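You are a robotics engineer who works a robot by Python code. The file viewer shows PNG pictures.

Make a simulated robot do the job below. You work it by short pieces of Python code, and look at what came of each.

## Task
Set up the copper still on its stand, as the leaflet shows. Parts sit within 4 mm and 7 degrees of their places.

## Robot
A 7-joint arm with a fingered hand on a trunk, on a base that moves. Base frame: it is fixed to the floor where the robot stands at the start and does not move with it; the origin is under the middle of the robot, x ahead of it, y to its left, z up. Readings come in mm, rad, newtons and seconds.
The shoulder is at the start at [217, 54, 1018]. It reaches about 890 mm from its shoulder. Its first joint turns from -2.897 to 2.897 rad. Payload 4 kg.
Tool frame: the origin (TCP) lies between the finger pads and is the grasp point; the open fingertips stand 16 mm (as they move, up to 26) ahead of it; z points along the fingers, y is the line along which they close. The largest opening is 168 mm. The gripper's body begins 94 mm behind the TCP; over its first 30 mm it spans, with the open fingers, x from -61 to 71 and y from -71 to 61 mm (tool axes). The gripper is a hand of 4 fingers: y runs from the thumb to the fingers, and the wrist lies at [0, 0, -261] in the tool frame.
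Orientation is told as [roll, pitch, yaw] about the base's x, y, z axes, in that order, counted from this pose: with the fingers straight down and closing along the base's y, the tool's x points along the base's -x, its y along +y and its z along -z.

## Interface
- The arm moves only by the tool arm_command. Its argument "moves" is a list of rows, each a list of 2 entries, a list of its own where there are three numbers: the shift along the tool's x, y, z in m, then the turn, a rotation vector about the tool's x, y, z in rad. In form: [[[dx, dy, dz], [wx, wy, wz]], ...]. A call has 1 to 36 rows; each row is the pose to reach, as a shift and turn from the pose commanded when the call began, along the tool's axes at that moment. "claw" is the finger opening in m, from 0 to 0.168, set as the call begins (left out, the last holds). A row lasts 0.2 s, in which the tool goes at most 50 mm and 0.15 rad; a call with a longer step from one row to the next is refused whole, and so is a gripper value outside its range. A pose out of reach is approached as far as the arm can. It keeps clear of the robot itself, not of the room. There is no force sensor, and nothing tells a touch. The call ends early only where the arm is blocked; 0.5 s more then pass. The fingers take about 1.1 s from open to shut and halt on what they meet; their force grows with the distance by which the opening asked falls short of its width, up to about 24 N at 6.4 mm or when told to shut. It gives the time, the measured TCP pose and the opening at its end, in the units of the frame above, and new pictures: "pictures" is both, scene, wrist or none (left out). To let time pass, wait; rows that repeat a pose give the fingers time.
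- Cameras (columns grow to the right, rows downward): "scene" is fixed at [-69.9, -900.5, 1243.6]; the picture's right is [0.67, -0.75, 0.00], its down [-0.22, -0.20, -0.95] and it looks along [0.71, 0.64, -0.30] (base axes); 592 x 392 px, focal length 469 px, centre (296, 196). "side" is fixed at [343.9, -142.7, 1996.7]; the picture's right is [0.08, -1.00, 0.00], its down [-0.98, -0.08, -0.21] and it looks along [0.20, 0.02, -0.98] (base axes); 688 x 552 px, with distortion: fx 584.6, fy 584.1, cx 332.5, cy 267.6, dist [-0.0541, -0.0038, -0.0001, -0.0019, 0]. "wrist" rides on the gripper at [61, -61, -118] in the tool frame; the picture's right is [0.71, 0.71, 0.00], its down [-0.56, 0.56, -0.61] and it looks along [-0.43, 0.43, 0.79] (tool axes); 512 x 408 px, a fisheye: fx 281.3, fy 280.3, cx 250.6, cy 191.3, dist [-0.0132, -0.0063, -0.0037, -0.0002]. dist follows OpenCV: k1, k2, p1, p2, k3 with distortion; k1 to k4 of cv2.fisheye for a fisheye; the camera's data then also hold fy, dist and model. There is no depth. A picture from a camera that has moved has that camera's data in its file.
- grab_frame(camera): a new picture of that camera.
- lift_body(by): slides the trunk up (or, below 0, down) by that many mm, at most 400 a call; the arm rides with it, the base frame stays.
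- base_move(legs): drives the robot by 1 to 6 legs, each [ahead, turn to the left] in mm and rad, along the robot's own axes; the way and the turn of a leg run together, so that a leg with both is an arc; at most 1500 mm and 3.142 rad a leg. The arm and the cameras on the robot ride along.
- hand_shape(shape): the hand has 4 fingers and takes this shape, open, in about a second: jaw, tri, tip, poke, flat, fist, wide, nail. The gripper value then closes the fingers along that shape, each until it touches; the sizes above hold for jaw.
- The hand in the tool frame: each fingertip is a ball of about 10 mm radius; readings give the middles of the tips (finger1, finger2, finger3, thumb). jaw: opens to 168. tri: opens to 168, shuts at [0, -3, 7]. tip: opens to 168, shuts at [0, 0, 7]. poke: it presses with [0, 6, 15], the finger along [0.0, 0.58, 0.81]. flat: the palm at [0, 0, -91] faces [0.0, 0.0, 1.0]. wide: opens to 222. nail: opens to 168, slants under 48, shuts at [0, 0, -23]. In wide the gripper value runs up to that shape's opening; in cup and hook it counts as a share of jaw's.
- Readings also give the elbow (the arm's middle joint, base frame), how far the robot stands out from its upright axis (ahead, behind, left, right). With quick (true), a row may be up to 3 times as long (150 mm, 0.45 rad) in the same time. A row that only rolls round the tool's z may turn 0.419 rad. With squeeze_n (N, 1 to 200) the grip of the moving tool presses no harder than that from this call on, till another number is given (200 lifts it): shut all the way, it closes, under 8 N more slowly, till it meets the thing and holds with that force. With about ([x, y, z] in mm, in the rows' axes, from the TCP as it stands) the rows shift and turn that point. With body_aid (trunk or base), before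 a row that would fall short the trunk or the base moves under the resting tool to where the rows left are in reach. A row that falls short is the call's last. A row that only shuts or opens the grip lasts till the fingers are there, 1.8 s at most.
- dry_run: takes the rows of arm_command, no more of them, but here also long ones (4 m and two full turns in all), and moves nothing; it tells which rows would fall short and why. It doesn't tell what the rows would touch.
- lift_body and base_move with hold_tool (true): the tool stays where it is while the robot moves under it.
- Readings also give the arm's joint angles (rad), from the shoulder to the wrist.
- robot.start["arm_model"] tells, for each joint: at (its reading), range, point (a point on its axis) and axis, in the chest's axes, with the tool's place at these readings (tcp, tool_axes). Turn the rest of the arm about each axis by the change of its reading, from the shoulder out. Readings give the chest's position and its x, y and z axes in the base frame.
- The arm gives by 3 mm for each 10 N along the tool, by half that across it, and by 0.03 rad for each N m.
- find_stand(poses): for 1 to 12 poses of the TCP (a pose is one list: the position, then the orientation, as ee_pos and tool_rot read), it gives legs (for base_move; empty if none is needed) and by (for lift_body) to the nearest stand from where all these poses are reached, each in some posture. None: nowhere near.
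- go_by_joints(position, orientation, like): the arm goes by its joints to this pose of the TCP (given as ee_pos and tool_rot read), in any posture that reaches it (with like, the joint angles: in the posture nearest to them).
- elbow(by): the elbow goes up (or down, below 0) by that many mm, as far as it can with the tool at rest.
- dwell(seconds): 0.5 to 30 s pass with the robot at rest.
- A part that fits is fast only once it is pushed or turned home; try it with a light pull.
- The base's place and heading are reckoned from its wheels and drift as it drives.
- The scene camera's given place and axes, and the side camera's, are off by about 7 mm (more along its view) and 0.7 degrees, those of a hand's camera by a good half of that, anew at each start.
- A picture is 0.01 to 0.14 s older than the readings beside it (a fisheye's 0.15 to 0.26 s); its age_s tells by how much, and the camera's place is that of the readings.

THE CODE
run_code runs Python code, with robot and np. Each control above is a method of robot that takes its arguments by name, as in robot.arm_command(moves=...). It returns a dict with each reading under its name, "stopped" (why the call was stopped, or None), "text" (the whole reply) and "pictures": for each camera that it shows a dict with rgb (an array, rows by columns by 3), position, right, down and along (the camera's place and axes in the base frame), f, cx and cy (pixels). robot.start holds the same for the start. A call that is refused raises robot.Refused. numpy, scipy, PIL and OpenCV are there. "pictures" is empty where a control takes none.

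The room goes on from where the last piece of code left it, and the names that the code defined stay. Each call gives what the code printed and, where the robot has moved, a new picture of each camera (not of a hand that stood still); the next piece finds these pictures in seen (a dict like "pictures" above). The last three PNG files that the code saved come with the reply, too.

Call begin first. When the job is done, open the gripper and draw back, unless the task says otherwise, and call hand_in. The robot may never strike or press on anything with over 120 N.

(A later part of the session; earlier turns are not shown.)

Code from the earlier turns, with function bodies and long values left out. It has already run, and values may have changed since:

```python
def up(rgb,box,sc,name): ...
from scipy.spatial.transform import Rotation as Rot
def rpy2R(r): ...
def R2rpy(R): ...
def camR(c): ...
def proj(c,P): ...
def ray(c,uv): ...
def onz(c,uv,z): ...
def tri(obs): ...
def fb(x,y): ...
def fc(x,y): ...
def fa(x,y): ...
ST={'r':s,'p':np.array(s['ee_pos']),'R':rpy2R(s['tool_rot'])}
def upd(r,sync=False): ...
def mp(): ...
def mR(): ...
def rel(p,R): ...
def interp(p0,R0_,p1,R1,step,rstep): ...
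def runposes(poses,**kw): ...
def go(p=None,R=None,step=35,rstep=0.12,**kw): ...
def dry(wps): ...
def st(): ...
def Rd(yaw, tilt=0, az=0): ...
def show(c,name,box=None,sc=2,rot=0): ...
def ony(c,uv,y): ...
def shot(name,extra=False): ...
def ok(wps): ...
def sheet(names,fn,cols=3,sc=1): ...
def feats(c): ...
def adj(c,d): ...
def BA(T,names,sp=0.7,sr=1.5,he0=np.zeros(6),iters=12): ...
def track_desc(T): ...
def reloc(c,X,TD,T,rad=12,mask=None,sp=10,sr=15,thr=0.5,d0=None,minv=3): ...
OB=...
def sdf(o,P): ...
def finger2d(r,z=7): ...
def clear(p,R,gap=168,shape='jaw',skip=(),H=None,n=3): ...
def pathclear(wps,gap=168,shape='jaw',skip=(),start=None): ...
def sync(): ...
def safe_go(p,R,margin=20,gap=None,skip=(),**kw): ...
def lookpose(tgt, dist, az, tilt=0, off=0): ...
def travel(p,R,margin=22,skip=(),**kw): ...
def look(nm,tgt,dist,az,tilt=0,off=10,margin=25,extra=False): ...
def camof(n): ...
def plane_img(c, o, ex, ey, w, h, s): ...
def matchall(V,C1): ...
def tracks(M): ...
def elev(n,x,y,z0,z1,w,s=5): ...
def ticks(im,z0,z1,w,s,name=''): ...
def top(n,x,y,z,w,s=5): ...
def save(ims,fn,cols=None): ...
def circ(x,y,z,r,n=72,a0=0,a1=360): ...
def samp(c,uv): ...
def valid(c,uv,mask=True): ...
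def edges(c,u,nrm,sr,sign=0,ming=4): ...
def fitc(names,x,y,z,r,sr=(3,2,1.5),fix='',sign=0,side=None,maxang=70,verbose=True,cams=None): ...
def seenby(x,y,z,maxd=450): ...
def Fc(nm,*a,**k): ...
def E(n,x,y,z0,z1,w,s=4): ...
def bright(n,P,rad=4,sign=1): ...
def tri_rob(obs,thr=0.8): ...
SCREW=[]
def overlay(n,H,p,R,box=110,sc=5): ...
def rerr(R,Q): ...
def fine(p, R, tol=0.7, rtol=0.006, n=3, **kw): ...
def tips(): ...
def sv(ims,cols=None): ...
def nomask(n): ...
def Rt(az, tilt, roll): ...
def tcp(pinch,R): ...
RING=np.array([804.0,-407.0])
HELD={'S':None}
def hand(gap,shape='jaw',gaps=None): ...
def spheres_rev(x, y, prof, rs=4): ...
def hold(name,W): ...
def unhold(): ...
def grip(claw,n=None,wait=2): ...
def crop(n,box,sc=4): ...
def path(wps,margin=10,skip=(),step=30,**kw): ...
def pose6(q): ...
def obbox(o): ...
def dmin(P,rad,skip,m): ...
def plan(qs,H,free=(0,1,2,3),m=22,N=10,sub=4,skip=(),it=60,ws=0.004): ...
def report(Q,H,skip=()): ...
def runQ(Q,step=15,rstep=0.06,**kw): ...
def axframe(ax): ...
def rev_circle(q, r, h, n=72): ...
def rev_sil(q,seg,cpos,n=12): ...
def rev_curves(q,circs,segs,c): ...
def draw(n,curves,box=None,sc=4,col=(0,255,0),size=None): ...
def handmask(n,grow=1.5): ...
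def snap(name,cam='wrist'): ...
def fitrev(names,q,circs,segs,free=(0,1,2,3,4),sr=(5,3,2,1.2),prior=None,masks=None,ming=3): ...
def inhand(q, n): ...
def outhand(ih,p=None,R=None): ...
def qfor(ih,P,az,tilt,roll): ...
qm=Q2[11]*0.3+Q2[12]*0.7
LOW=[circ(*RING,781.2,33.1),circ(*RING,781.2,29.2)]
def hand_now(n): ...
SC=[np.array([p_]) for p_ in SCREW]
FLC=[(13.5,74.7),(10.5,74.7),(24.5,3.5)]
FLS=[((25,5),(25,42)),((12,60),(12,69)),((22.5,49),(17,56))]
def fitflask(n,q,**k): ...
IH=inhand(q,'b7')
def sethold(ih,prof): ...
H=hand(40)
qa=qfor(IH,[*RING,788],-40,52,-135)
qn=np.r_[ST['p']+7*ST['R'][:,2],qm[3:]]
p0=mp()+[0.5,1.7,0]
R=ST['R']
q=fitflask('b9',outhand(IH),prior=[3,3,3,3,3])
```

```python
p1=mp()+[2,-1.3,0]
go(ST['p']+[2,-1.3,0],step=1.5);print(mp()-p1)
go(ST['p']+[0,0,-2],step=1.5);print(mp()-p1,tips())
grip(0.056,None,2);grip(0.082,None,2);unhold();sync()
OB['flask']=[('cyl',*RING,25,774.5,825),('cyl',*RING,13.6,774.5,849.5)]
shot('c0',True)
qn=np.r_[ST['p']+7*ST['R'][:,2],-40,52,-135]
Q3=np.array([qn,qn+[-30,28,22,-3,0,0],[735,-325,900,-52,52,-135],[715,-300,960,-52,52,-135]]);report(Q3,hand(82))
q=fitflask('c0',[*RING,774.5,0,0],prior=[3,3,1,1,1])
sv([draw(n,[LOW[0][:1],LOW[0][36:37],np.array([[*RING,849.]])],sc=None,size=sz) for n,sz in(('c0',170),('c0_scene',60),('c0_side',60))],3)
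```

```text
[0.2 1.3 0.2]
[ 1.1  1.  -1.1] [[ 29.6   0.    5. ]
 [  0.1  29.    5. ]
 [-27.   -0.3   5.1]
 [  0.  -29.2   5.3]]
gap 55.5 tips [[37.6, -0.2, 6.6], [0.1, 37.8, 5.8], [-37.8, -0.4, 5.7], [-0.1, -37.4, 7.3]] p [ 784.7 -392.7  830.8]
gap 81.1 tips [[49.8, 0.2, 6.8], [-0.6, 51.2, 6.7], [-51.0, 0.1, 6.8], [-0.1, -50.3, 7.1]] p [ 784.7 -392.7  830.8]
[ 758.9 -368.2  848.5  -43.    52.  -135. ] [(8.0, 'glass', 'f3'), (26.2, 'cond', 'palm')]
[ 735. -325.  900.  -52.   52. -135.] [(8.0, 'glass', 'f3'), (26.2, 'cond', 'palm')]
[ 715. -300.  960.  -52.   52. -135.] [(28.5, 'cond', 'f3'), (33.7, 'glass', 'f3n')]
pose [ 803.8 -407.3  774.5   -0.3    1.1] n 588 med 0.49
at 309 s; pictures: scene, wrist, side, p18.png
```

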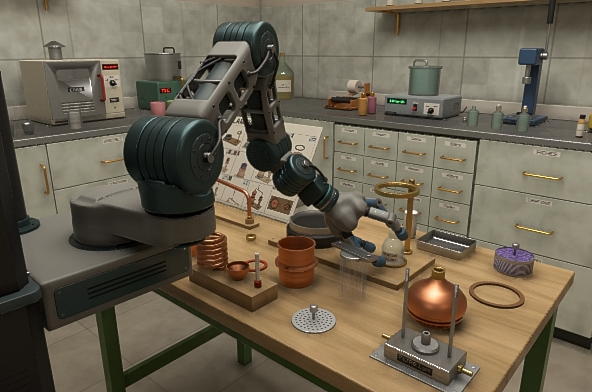

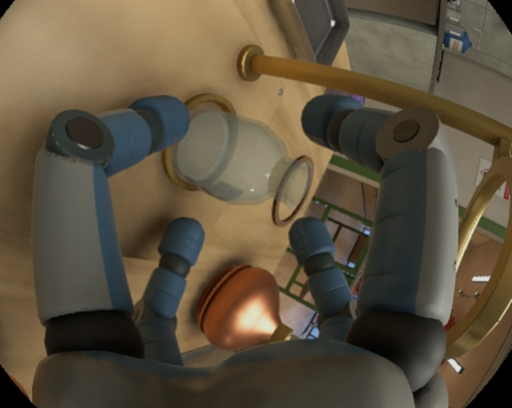

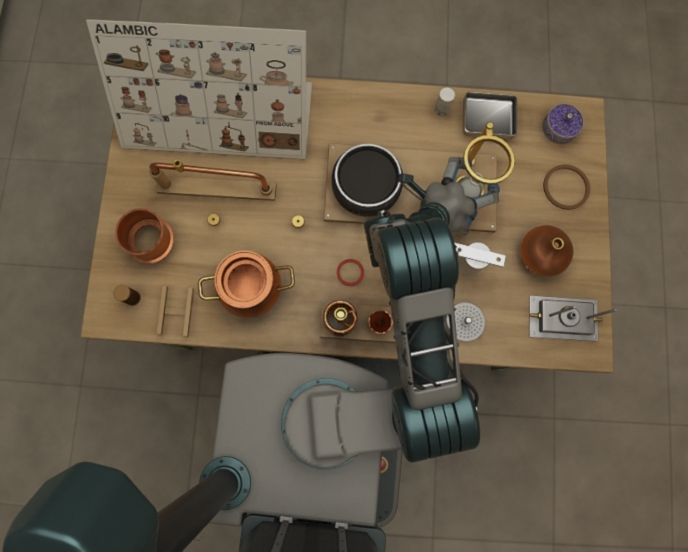

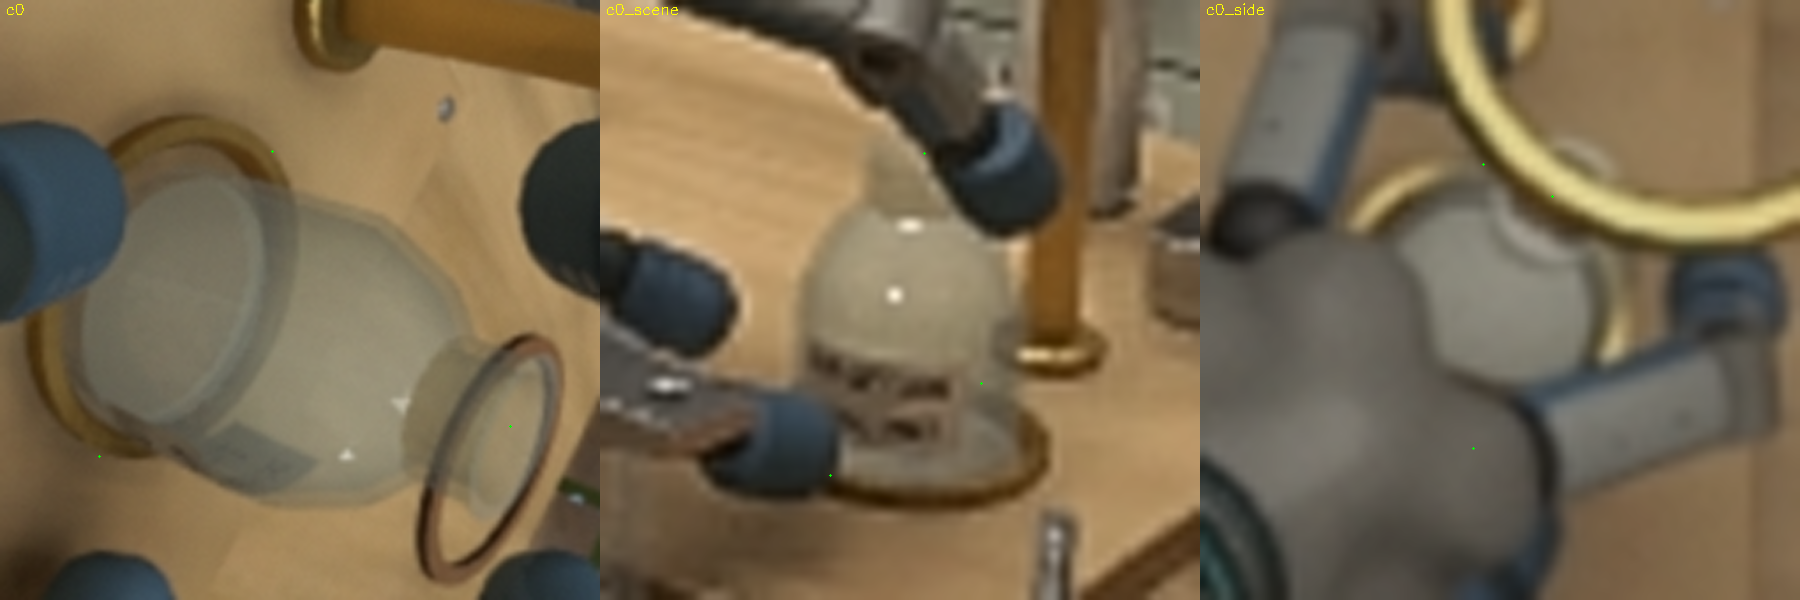

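```python
Q3=plan([qn,qn+[-20,24,24,-6,0,0],[745,-320,900,-54,52,-135],[725,-290,960,-52,50,-135]],hand(82),m=24,N=6,ws=0.002);report(Q3,hand(82))
o,t=ok([pose6(q) for q in Q3[1:]]);assert o,t
runQ(Q3[1:],step=10,rstep=0.04)
path([([700,-280,1040],Rd(-120,20,-50))],margin=20);go(claw=0.168)
travel([830,-330,1060],Rd(-135,0));shot('c1');
travel([790,-420,1060],Rd(-90,0));shot('c2')
for r_ in(13.5,10.5): fitc(['c1','c2'],*RING,849.3,r_,fix='z',sr=(2,1.2))
fitc(['c1','c2'],*RING,781.2,33.1,fix='z',sr=(2,1.2))
sv([top(n,*RING,849.3,80,6) for n in('c1','c2')]);st()
```

```text
[ 756.2 -342.7  881.5  -59.    52.  -135. ] [(10.9, 'board', 'f4n'), (11.0, 'flask', 'f1t')]
[ 751.3 -331.6  890.7  -57.5   52.  -135. ] [(23.8, 'ring', 'f1n'), (23.9, 'cond', 'f3')]
[ 745.9 -323.8  904.6  -56.5   52.  -135. ] [(26.1, 'ring', 'f1n'), (26.2, 'cond', 'f3')]
[ 740.5 -315.4  918.6  -55.4   52.  -135. ] [(29.0, 'ring', 'f1n'), (36.3, 'cond', 'f3')]
[ 735.4 -307.   932.8  -54.2   51.6 -135. ] [(37.5, 'ring', 'f1t'), (46.6, 'cond', 'f3')]
[ 730.1 -298.8  946.4  -53.1   50.8 -135. ] [(46.3, 'ring', 'f2t'), (54.7, 'cond', 'f3n')]
[ 725. -290.  960.  -52.   50. -135.] [(57.3, 'ring', 'f2t'), (63.2, 'cond', 'f3n')]
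clear (70.5, 'ring', 'f2t', [721.0, -286.0, 968.0])
fit [ 802.9 -407.8  849.3   13.5] views 2 n 121 med 0.35
fit [ 802.6 -407.2  849.3   10.5] views 2 n 123 med 0.18
fit [ 804.8 -406.5  781.2   33.1] views 2 n 140 med 0.15
t 323.5 p [787.8, -421.2, 1058.9] rot [0.004, 0.0, -1.573] gap 167.5 cmd-meas [2.2 1.2 1.1] q [1.26, -0.944, 0.644, 0.925, -0.412, 1.569, 0.077] base [232.6, -136.0, -0.023] trunk [-580.0, 10.0] elbow [513.8, -355.1, 1282.7]
at 323 s; pictures: scene, wrist, side, p19.png
```

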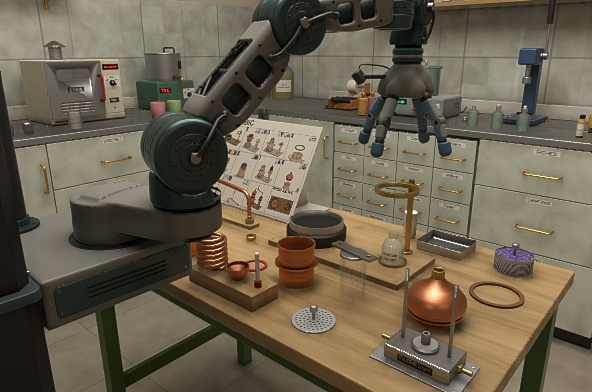

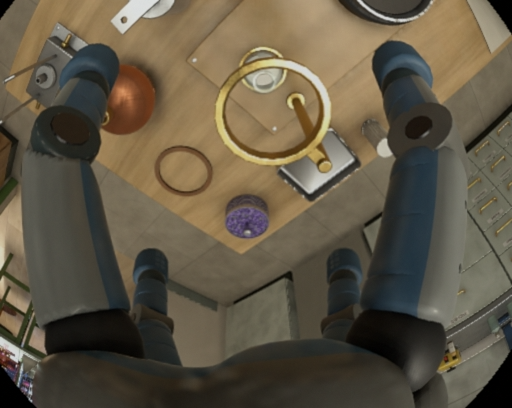

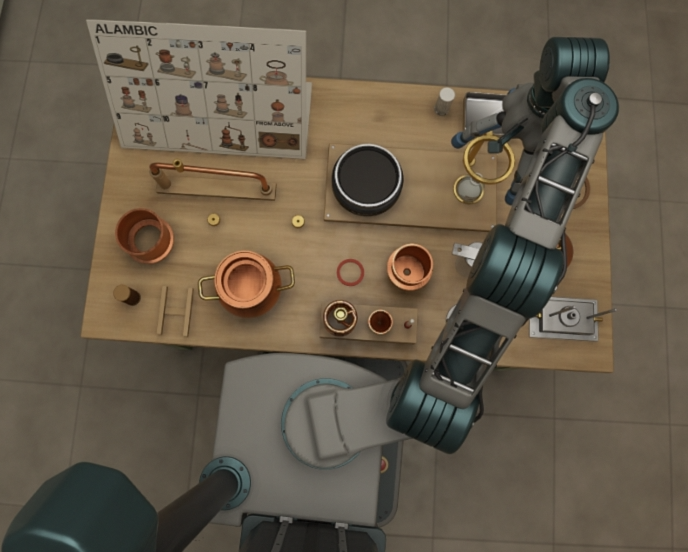

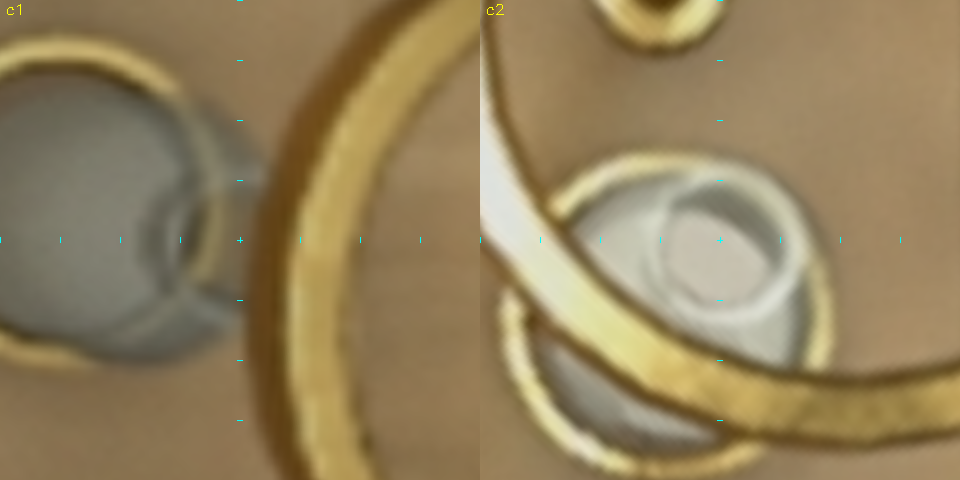

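```python
SCW=np.array(SCREW);ax_=(SCW[0]+SCW[1])/2-(SCW[2]+SCW[3])/2;BANG=np.degrees(np.arctan2(ax_[1],ax_[0]));print('board axis',BANG)
sv([top(n,547,48,843,220,2.7) for n in('pot2','v10','S0','v16','pot1','v11')],3)
```

```text
board axis 90.88453684471965
at 323 s; pictures: p20.png
```

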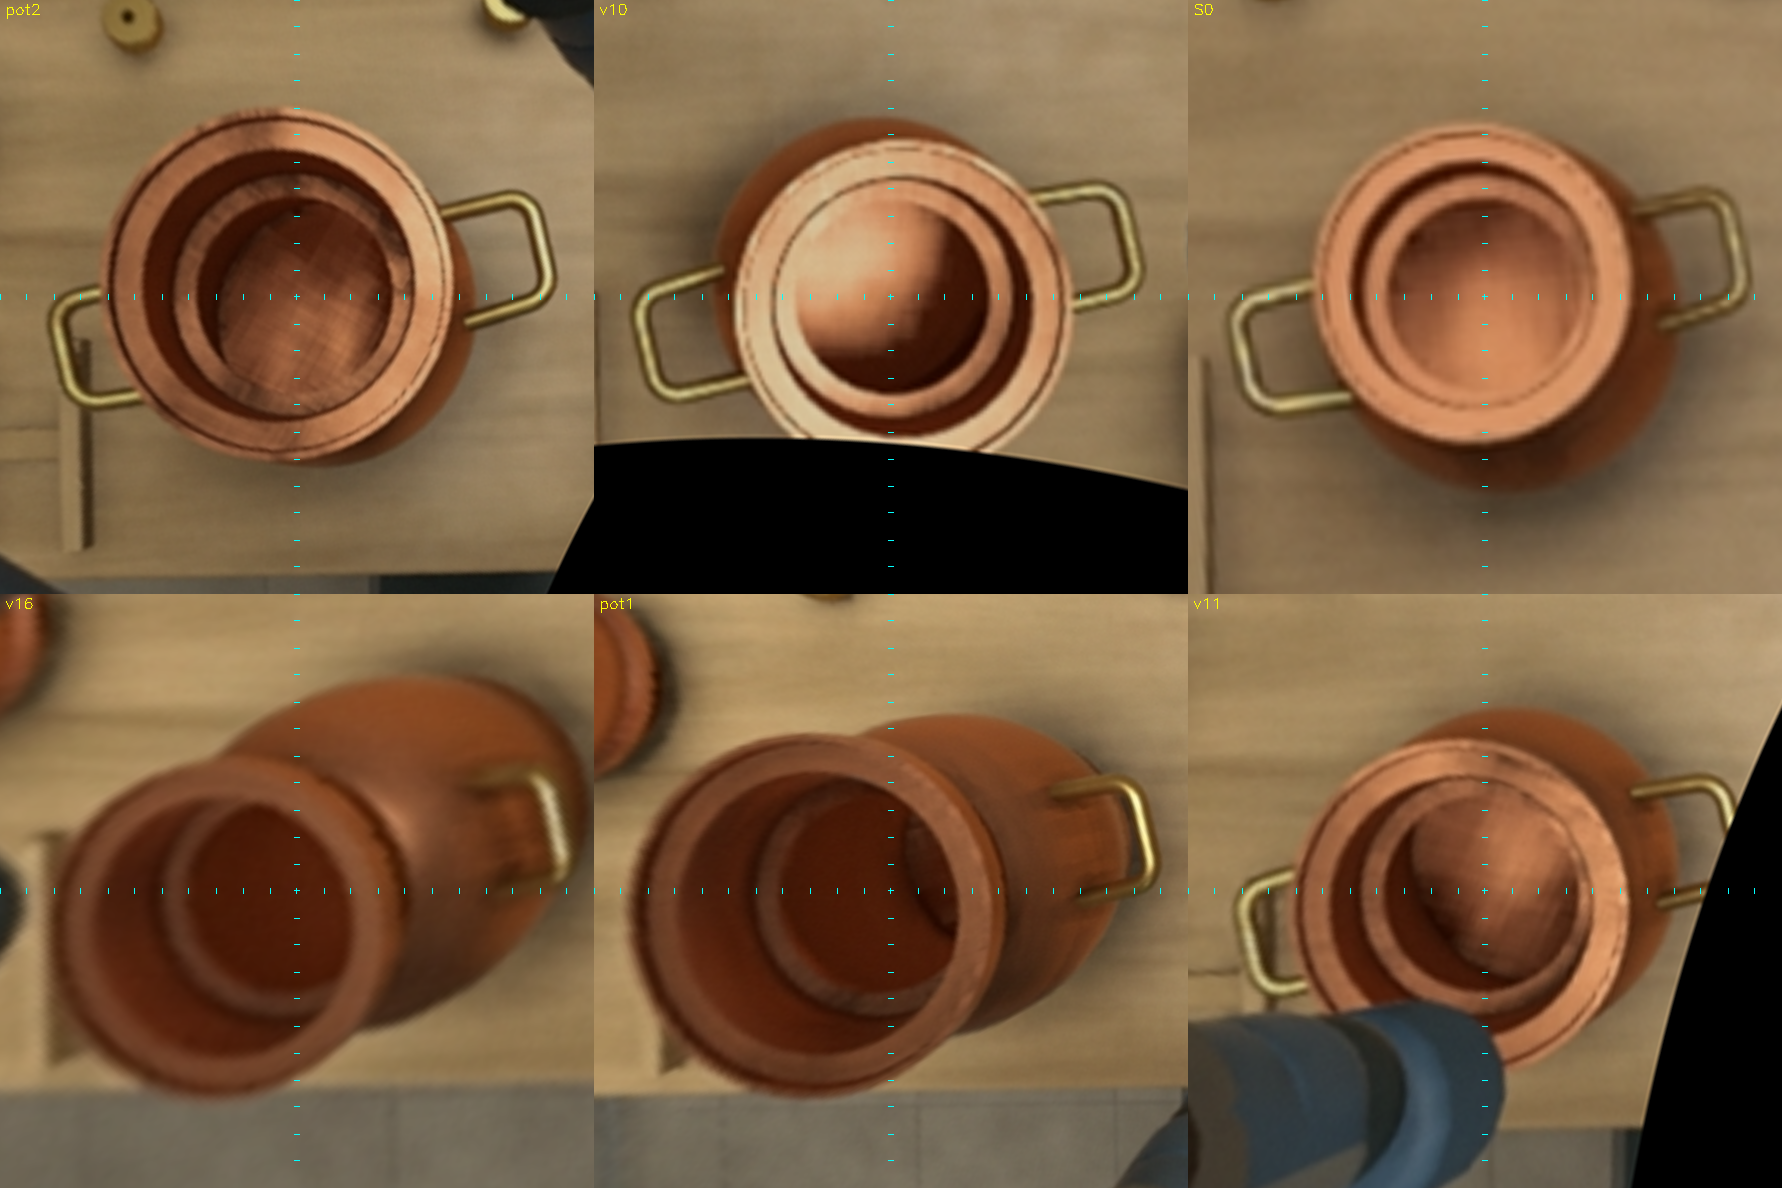

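```python
POT0=np.array([547.1,48.0]);R=Rd(-32)
OB['pot']=[('cyl',547,48,69,761,830),('cyl',547,48,57.5,761,873),('cap',(587,-38,842),(548,-47,842),5),('cap',(587,-38,842),(580,-5,842),5),('cap',(541,-12,842),(548,-47,842),5),('cap',(546,142,842),(507,133,842),5)]
travel([*POT0,960],R);go(claw=0.146)
print(pathclear([([*POT0,871],R)],146))
go([*POT0,905],step=15);print(fine([*POT0,905],R));shot('d0')
fitc(None,*POT0,870.2,44.5,fix='z',cams=nomask('d0'),sr=(3,2,1.2))
go([*POT0,871],step=10);print(fine([*POT0,871],R,n=2))
grip(0.122,15,2);grip(0.0,15,2);shot('d1')
hold('pot',np.vstack([spheres_rev(*POT0,[(58,765),(64,780),(69,800),(66,825),(57,869)]),[[587,-38,842,5],[548,-47,842,5],[546,142,842,5],[507,133,842,5]]]))
go(ST['p']+[0,0,20],step=5);shot('d2',True);print(tips());st()
sv([crop(n,(60,0,440,340),2) for n in('d1','d2')])
```

```text
(13.6, 'pot', 'f1', [547.0, 48.0, 871.0])
(array([1.3, 1.2, 1.3]), array([-2.4, -2. , -3.5]))
fit [547.2  48.3 870.2  44.5] views 1 n 72 med 0.21
(array([-1.7,  0.3, -0.7]), array([-1.9, -1.2,  0.5]))
gap 122.3 tips [[71.2, 0.4, 7.3], [-0.1, 69.8, 7.3], [-69.4, -0.2, 6.9], [-0.4, -71.1, 7.3]] p [548.6  48.  871.5]
gap 103.3 tips [[61.9, 0.2, 6.6], [0.5, 61.9, 6.9], [-61.1, -0.4, 6.8], [0.1, -61.2, 6.1]] p [548.1  47.1 871.3]
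[[ 61.9   0.2   6.6]
 [  0.5  61.9   6.9]
 [-61.1  -0.4   6.8]
 [  0.1 -61.2   6.1]]
t 341.7 p [546.9, 46.1, 891.0] rot [0.001, 0.003, -0.558] gap 102.7 cmd-meas [0.2 1.9 0. ] q [0.581, -1.761, 0.201, 2.234, -0.003, 0.703, 0.145] base [232.6, -136.0, -0.023] trunk [-580.0, 10.0] elbow [461.7, -151.3, 1343.8]
at 342 s; pictures: scene, wrist, side, p21.png
```

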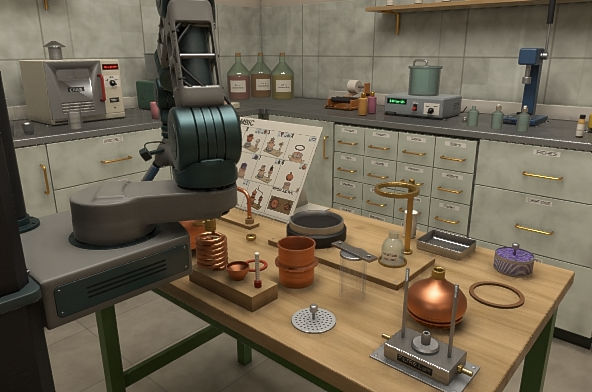

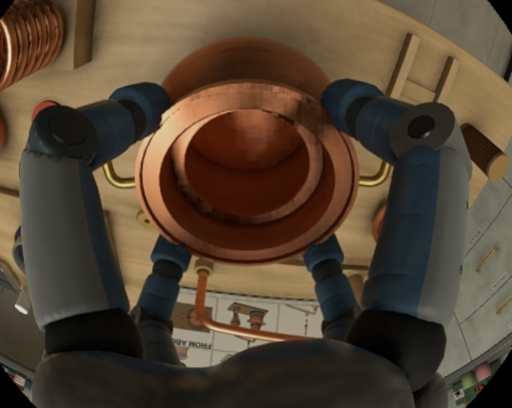

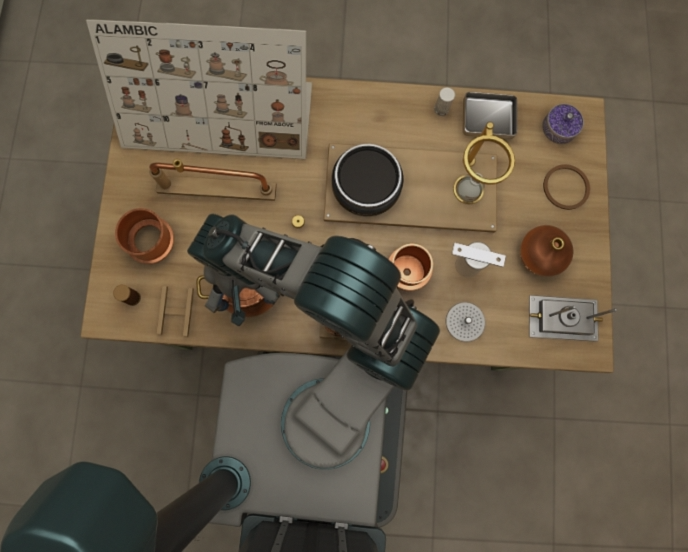

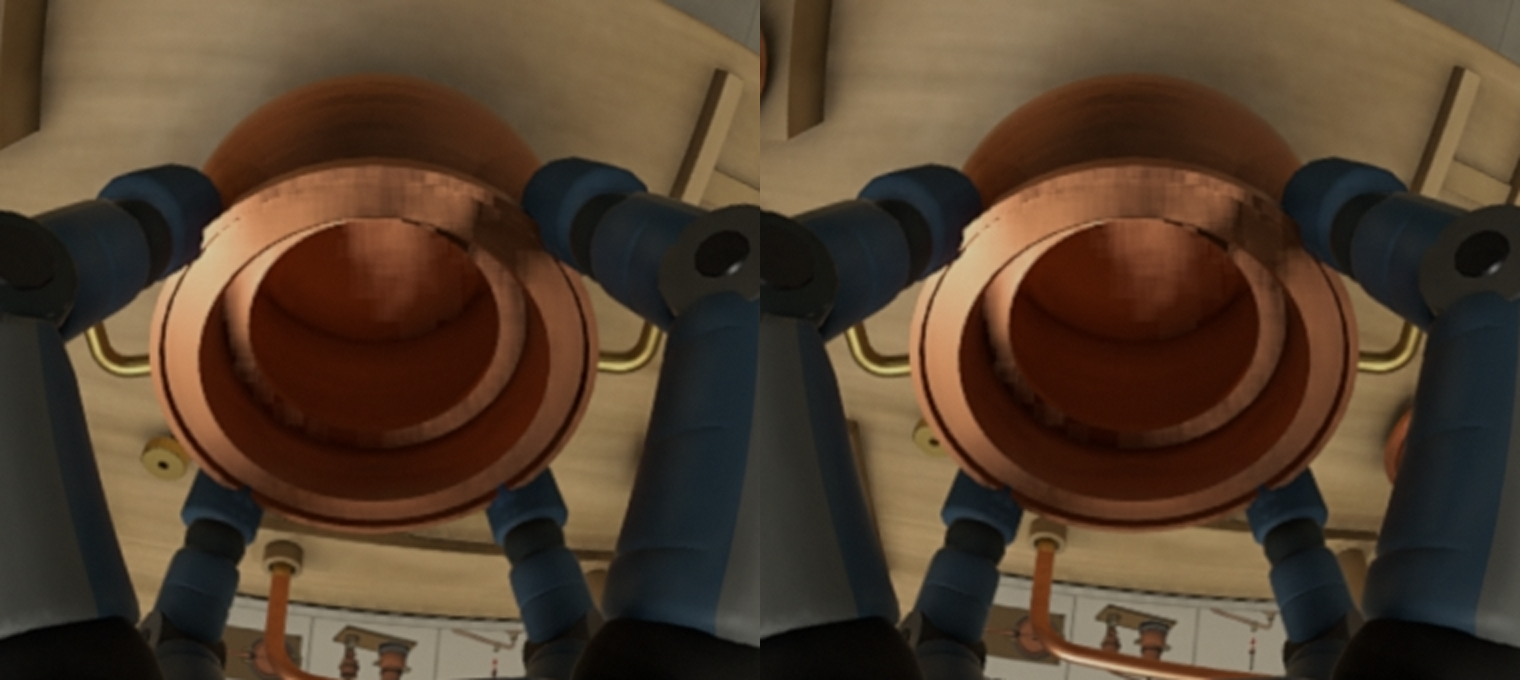

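```python
POTC=[(57.1,111.5),(44.5,109.2),(35.5,86.8)]
def fitw(n,q,C,S=[],**k):
    k.setdefault('sr',(4,2.5,1.5,1.2));return fitrev([n],q,C,S,masks={n:handmask(n,-1)},**k)
q=fitw('d2',[*POT0,781,0,0],POTC);IH=inhand(q,'d2');print(IH)
HOT=np.array([801.0,-181.8]);R=Rd(-44.2)
def tcp_for(ih,P,R): return np.array(P,float)-R@ih[0]
def upright(ih,R):
    a=R@ih[1];v=np.cross(a,[0,0,1]);return Rot.from_rotvec(v/np.linalg.norm(v)*np.arcsin(np.linalg.norm(v))).as_matrix()@R
R=upright(IH,R);print(R2rpy(R))
path([([560,48,1020],Rd(-32)),([700,-70,1030],Rd(-40)),(tcp_for(IH,[*HOT,900],R),R),(tcp_for(IH,[*HOT,842],R),R)],margin=10,step=22)
print(fine(tcp_for(IH,[*HOT,842],R),R));shot('d3',True)
q=fitw('d3',outhand(IH),POTC);print(outhand(IH))
HOTC=[circ(*HOT,827.7,70.2),circ(*HOT,827.7,66)]
sv([draw('d3',rev_curves(q,POTC,[],camof('d3'))+HOTC+SC,box=[60,0,440,340],sc=2.6),E('d3_scene',*HOT,790,990,200,4)])
```

```text
pose [545.7  46.3 782.6   0.5   0.4] n 189 med 0.30
(array([  0.8,  -0.6, 108.4]), array([-0.,  0., -1.]))
[ 0.  -0.  -0.8]
clear (11.5, 'hot', 'held', [801.0, -183.0, 950.0])
(array([-0.1, -1.5, -0.3]), array([-7. , -2.2,  3.6]))
pose [ 800.4 -179.9  842.6   -0.    -0.8] n 191 med 0.35
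[ 801.  -179.8  842.3    0.1   -0.4]
at 351 s; pictures: scene, wrist, side, p22.png
```

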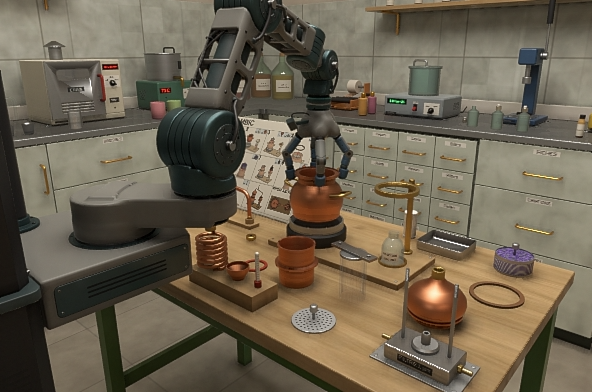

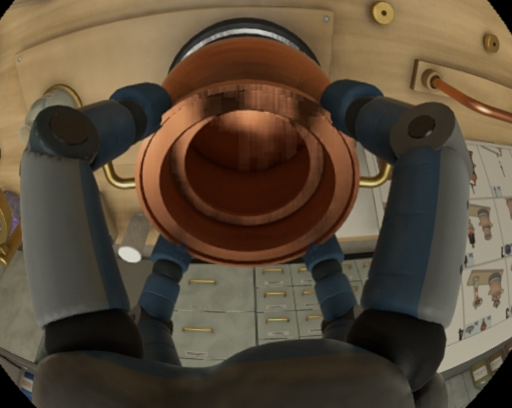

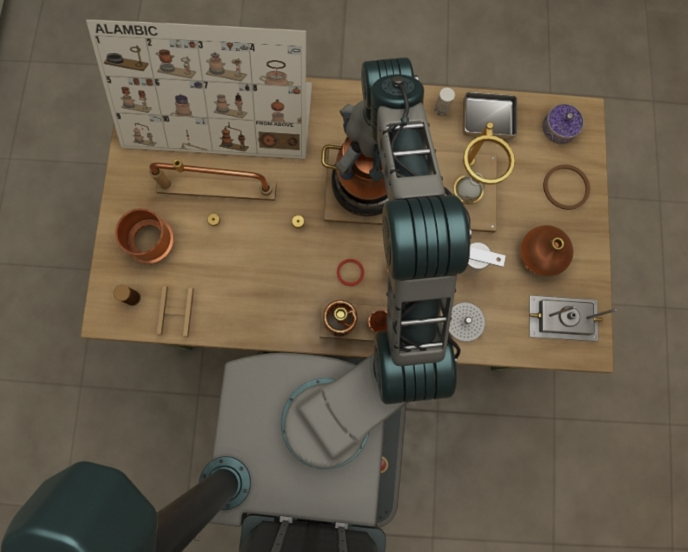

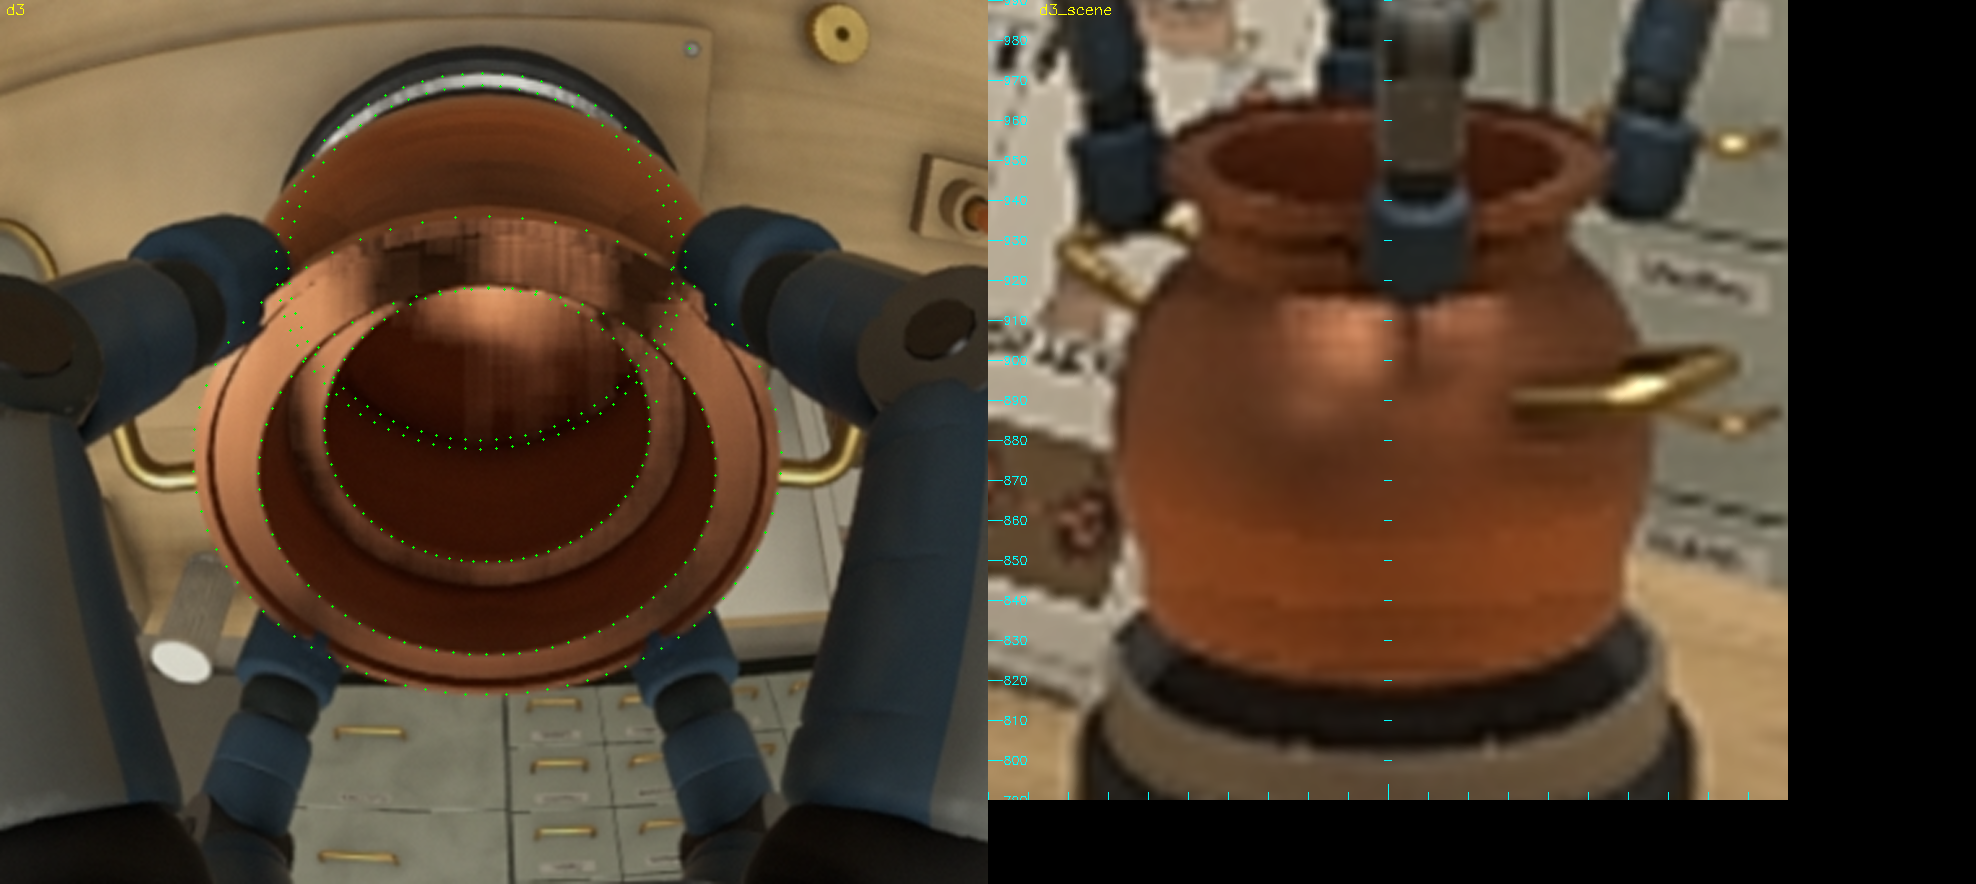

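```python
def creep(p,R,zs,gain=0.7,verbose=True,stop=None,step=4):
    # go through the heights zs, trimming x,y (and turn) on the readings; returns last z lag
    p=np.array(p,float);lag=0
    for z in zs:
        e=p[:2]-mp()[:2];er=rerr(R,mR())
        dz=z-ST['p'][2]
        go(ST['p']+np.r_[gain*e,dz],Rot.from_rotvec(0.5*er).as_matrix()@ST['R'] if np.linalg.norm(er)>0.005 else ST['R'],step=step)
        lag=mp()[2]-z
        if verbose: print('z %.1f lag %.1f exy'%(z,lag),mp()[:2]-p[:2],'rot',rerr(mR(),R)*1000,'tipz',tips()[:,2],'gap',ST['r']['finger_gap'])
        if stop and lag>stop: break
    return lag
IH=inhand(q,'d3');R=upright(IH,Rd(-44.2));pt=tcp_for(IH,[*HOT,815.8],R);print(pt)
creep(pt,R,pt[2]+np.array([22,18,14,10,7,4.5]))
shot('d4',True);q=fitw('d4',outhand(IH),POTC);print(outhand(IH))
fitc(None,*HOT,827.7,70.2,fix='zr',cams={'d4':dict(camof('d4'),mask=(np.mgrid[:408,:512][0]<75).astype(np.uint8)*255)},sr=(2,1.2))
sv([draw('d4',rev_curves(q,POTC,[],camof('d4'))+HOTC+SC,box=[60,0,440,340],sc=2.6),E('d4_scene',*HOT,790,990,200,4)])
```

```text
[ 802.  -181.9  923.9]
z 945.9 lag -0.0 exy [ 0.2 -0.6] rot [ 6.4 -3.5 -2.5] tipz [6.6 6.9 6.8 6.1] gap 102.3
z 941.9 lag 0.3 exy [-0.3 -0.1] rot [ 0.7  2.1 -3.6] tipz [5.4 6.9 6.8 6.1] gap 102.3
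z 937.9 lag 0.1 exy [ 0.2 -0.6] rot [ 0.7  2.1 -3.6] tipz [5.4 6.9 6.8 6.1] gap 102.3
z 933.9 lag 0.1 exy [-1.7  0.4] rot [ 0.7  2.1 -3.6] tipz [5.4 6.9 6.8 6.1] gap 102.3
z 930.9 lag 0.1 exy [0.4 0.2] rot [ 0.7  2.1 -3.6] tipz [5.4 6.9 6.8 6.1] gap 102.3
z 928.4 lag 1.1 exy [ 0.4 -0.5] rot [ 0.7  2.1 -3.6] tipz [5.4 6.9 6.8 6.1] gap 102.3
pose [ 801.6 -181.5  821.7    0.2   -0.2] n 190 med 0.31
[ 801.2 -182.2  821.4    0.1   -0. ]
fit [ 800.9 -181.6  827.7   70.2] views 1 n 22 med 0.25
at 357 s; pictures: scene, wrist, side, p23.png
```

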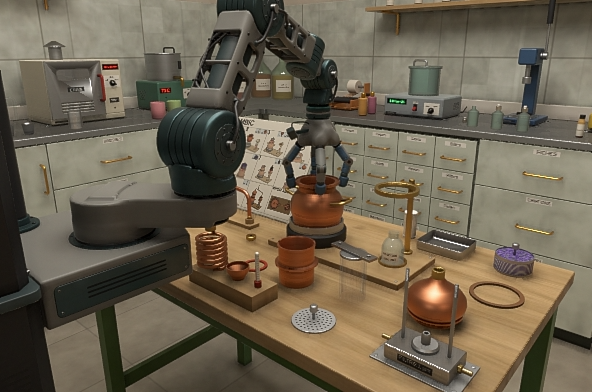

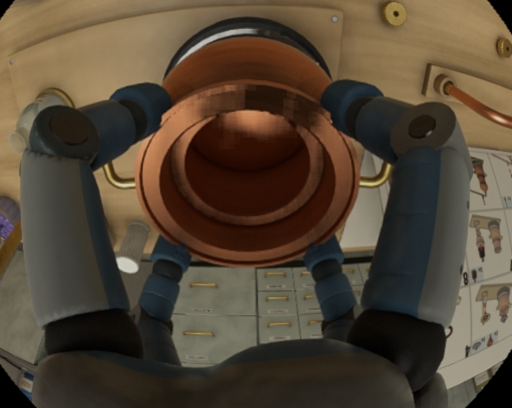

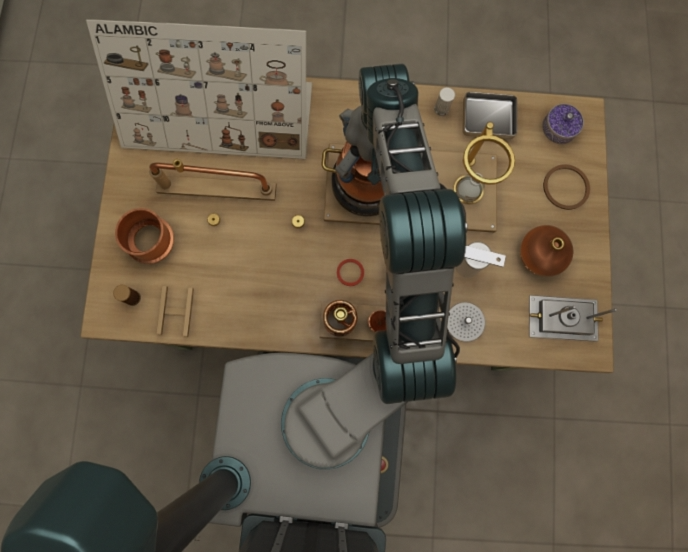

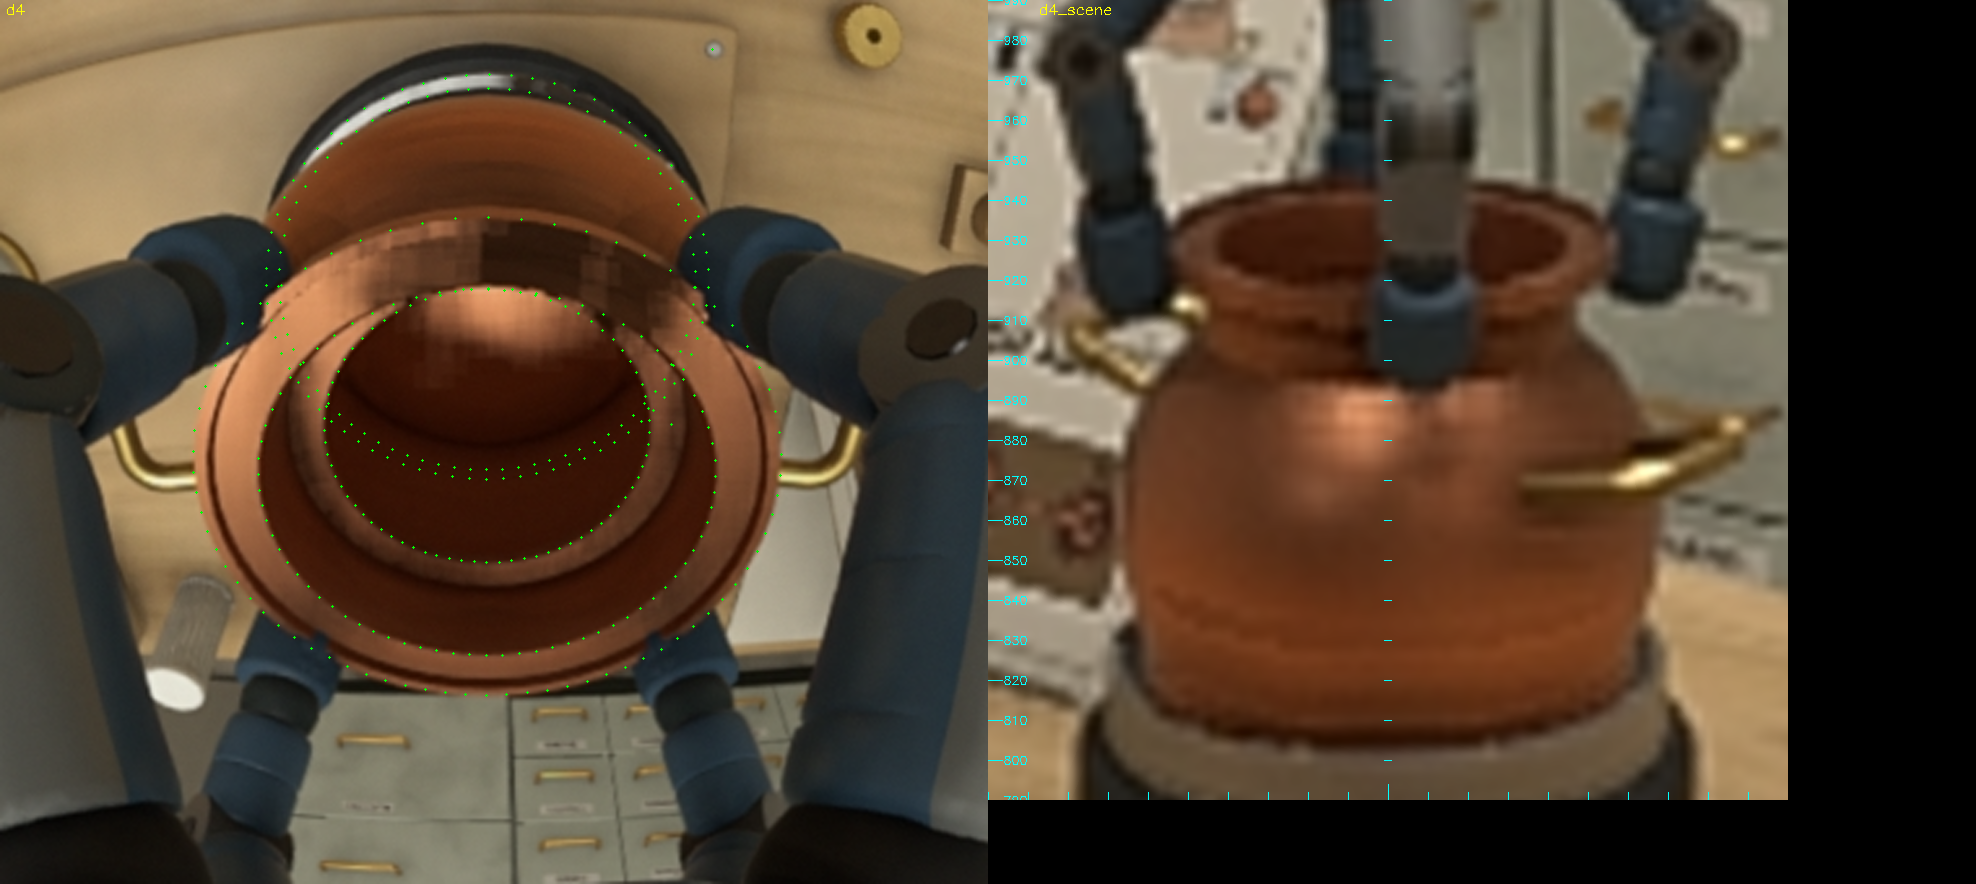

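```python
lag=creep(pt,R,pt[2]+np.array([2,0,-2,-4]),gain=0.4,stop=2.5)
shot('d5');q=fitw('d5',outhand(IH),POTC);print(outhand(IH))
```

```text
z 925.9 lag 0.4 exy [ 0.7 -0.4] rot [ 0.7  2.1 -3.6] tipz [5.4 6.9 6.8 6.1] gap 102.2
z 923.9 lag 1.6 exy [-0.4  0. ] rot [ 0.7  2.1 -3.6] tipz [5.4 6.9 5.9 5.8] gap 102.2
z 921.9 lag 3.4 exy [-0.3  0. ] rot [ 0.7  2.1 -3.6] tipz [5.4 6.8 5.9 5.8] gap 101.9
pose [ 801.7 -181.1  817.2   -0.6    0.1] n 179 med 0.21
[ 800.5 -181.7  817.1    0.1   -0. ]
at 360 s; pictures: scene, wrist, side
```

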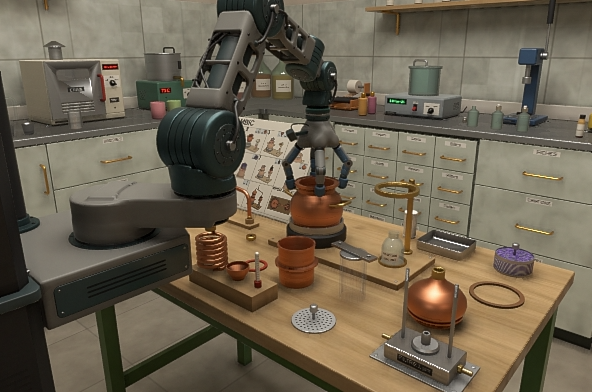

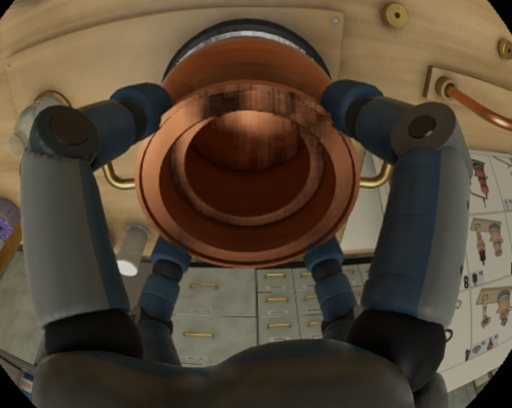

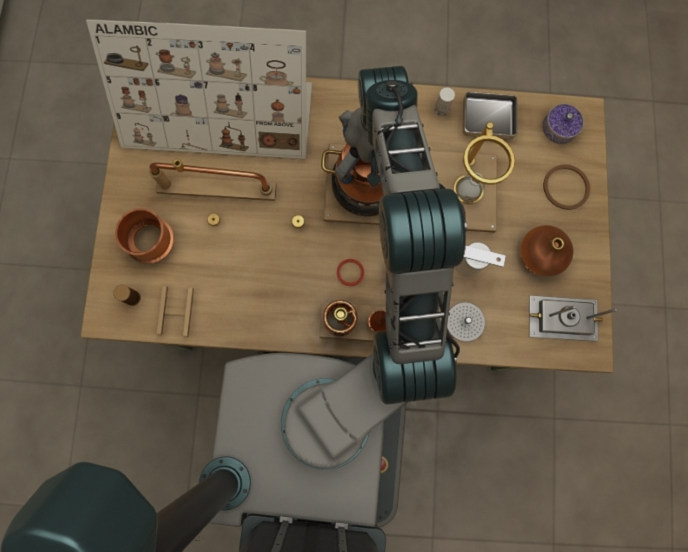

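```python
go(ST['p']+[0,0,2.5],step=3);grip(0.125,None,2);grip(0.168,None,1);unhold();sync()
OB['pot']=[('cyl',*HOT,69,817,886),('cyl',*HOT,57.5,817,929),('cap',(822,-273.5,898),(782,-274,898),5),('cap',(822,-273.5,898),(822,-240,898),5),('cap',(782,-274,898),(782,-240,898),5),('cap',(820,-90,898),(780,-90,898),5),('cap',(820,-90,898),(820,-120,898),5),('cap',(780,-90,898),(780,-120,898),5)]
go(ST['p']+[0,0,70],step=15);shot('e0')
travel([820,-180,1030],Rd(-135));shot('e1');travel([830,-200,1040],Rd(0));shot('e2',True)
ns=['e0','e1','e2']
pm=fitc(ns,*HOT,926,44.5,sr=(2,1.2));fitc(ns,*HOT,928.3,57.1,sr=(2,1.2));pl=fitc(ns,*HOT,903.7,35.5,side='far',sr=(2,1.2))
sv([top(n,*HOT,898,220,2.7) for n in('e0','e1','e2')])
```

```text
gap 125.6 tips [[73.0, 0.5, 7.4], [0.6, 73.0, 7.0], [-71.8, 0.3, 7.2], [0.0, -73.4, 5.7]] p [ 800.6 -181.2  925.4]
gap 167.9 tips [[94.2, 0.2, 6.9], [-0.2, 93.4, 7.2], [-93.3, -0.1, 6.9], [0.2, -93.1, 6.4]] p [ 800.5 -181.2  925.3]
fit [ 801.  -180.8  925.8   44.8] views 3 n 215 med 0.15
fit [ 801.  -180.8  929.5   56.8] views 3 n 193 med 0.25
fit [ 800.9 -180.8  904.3   35.5] views 3 n 134 med 0.19
at 373 s; pictures: scene, wrist, side, p24.png
```

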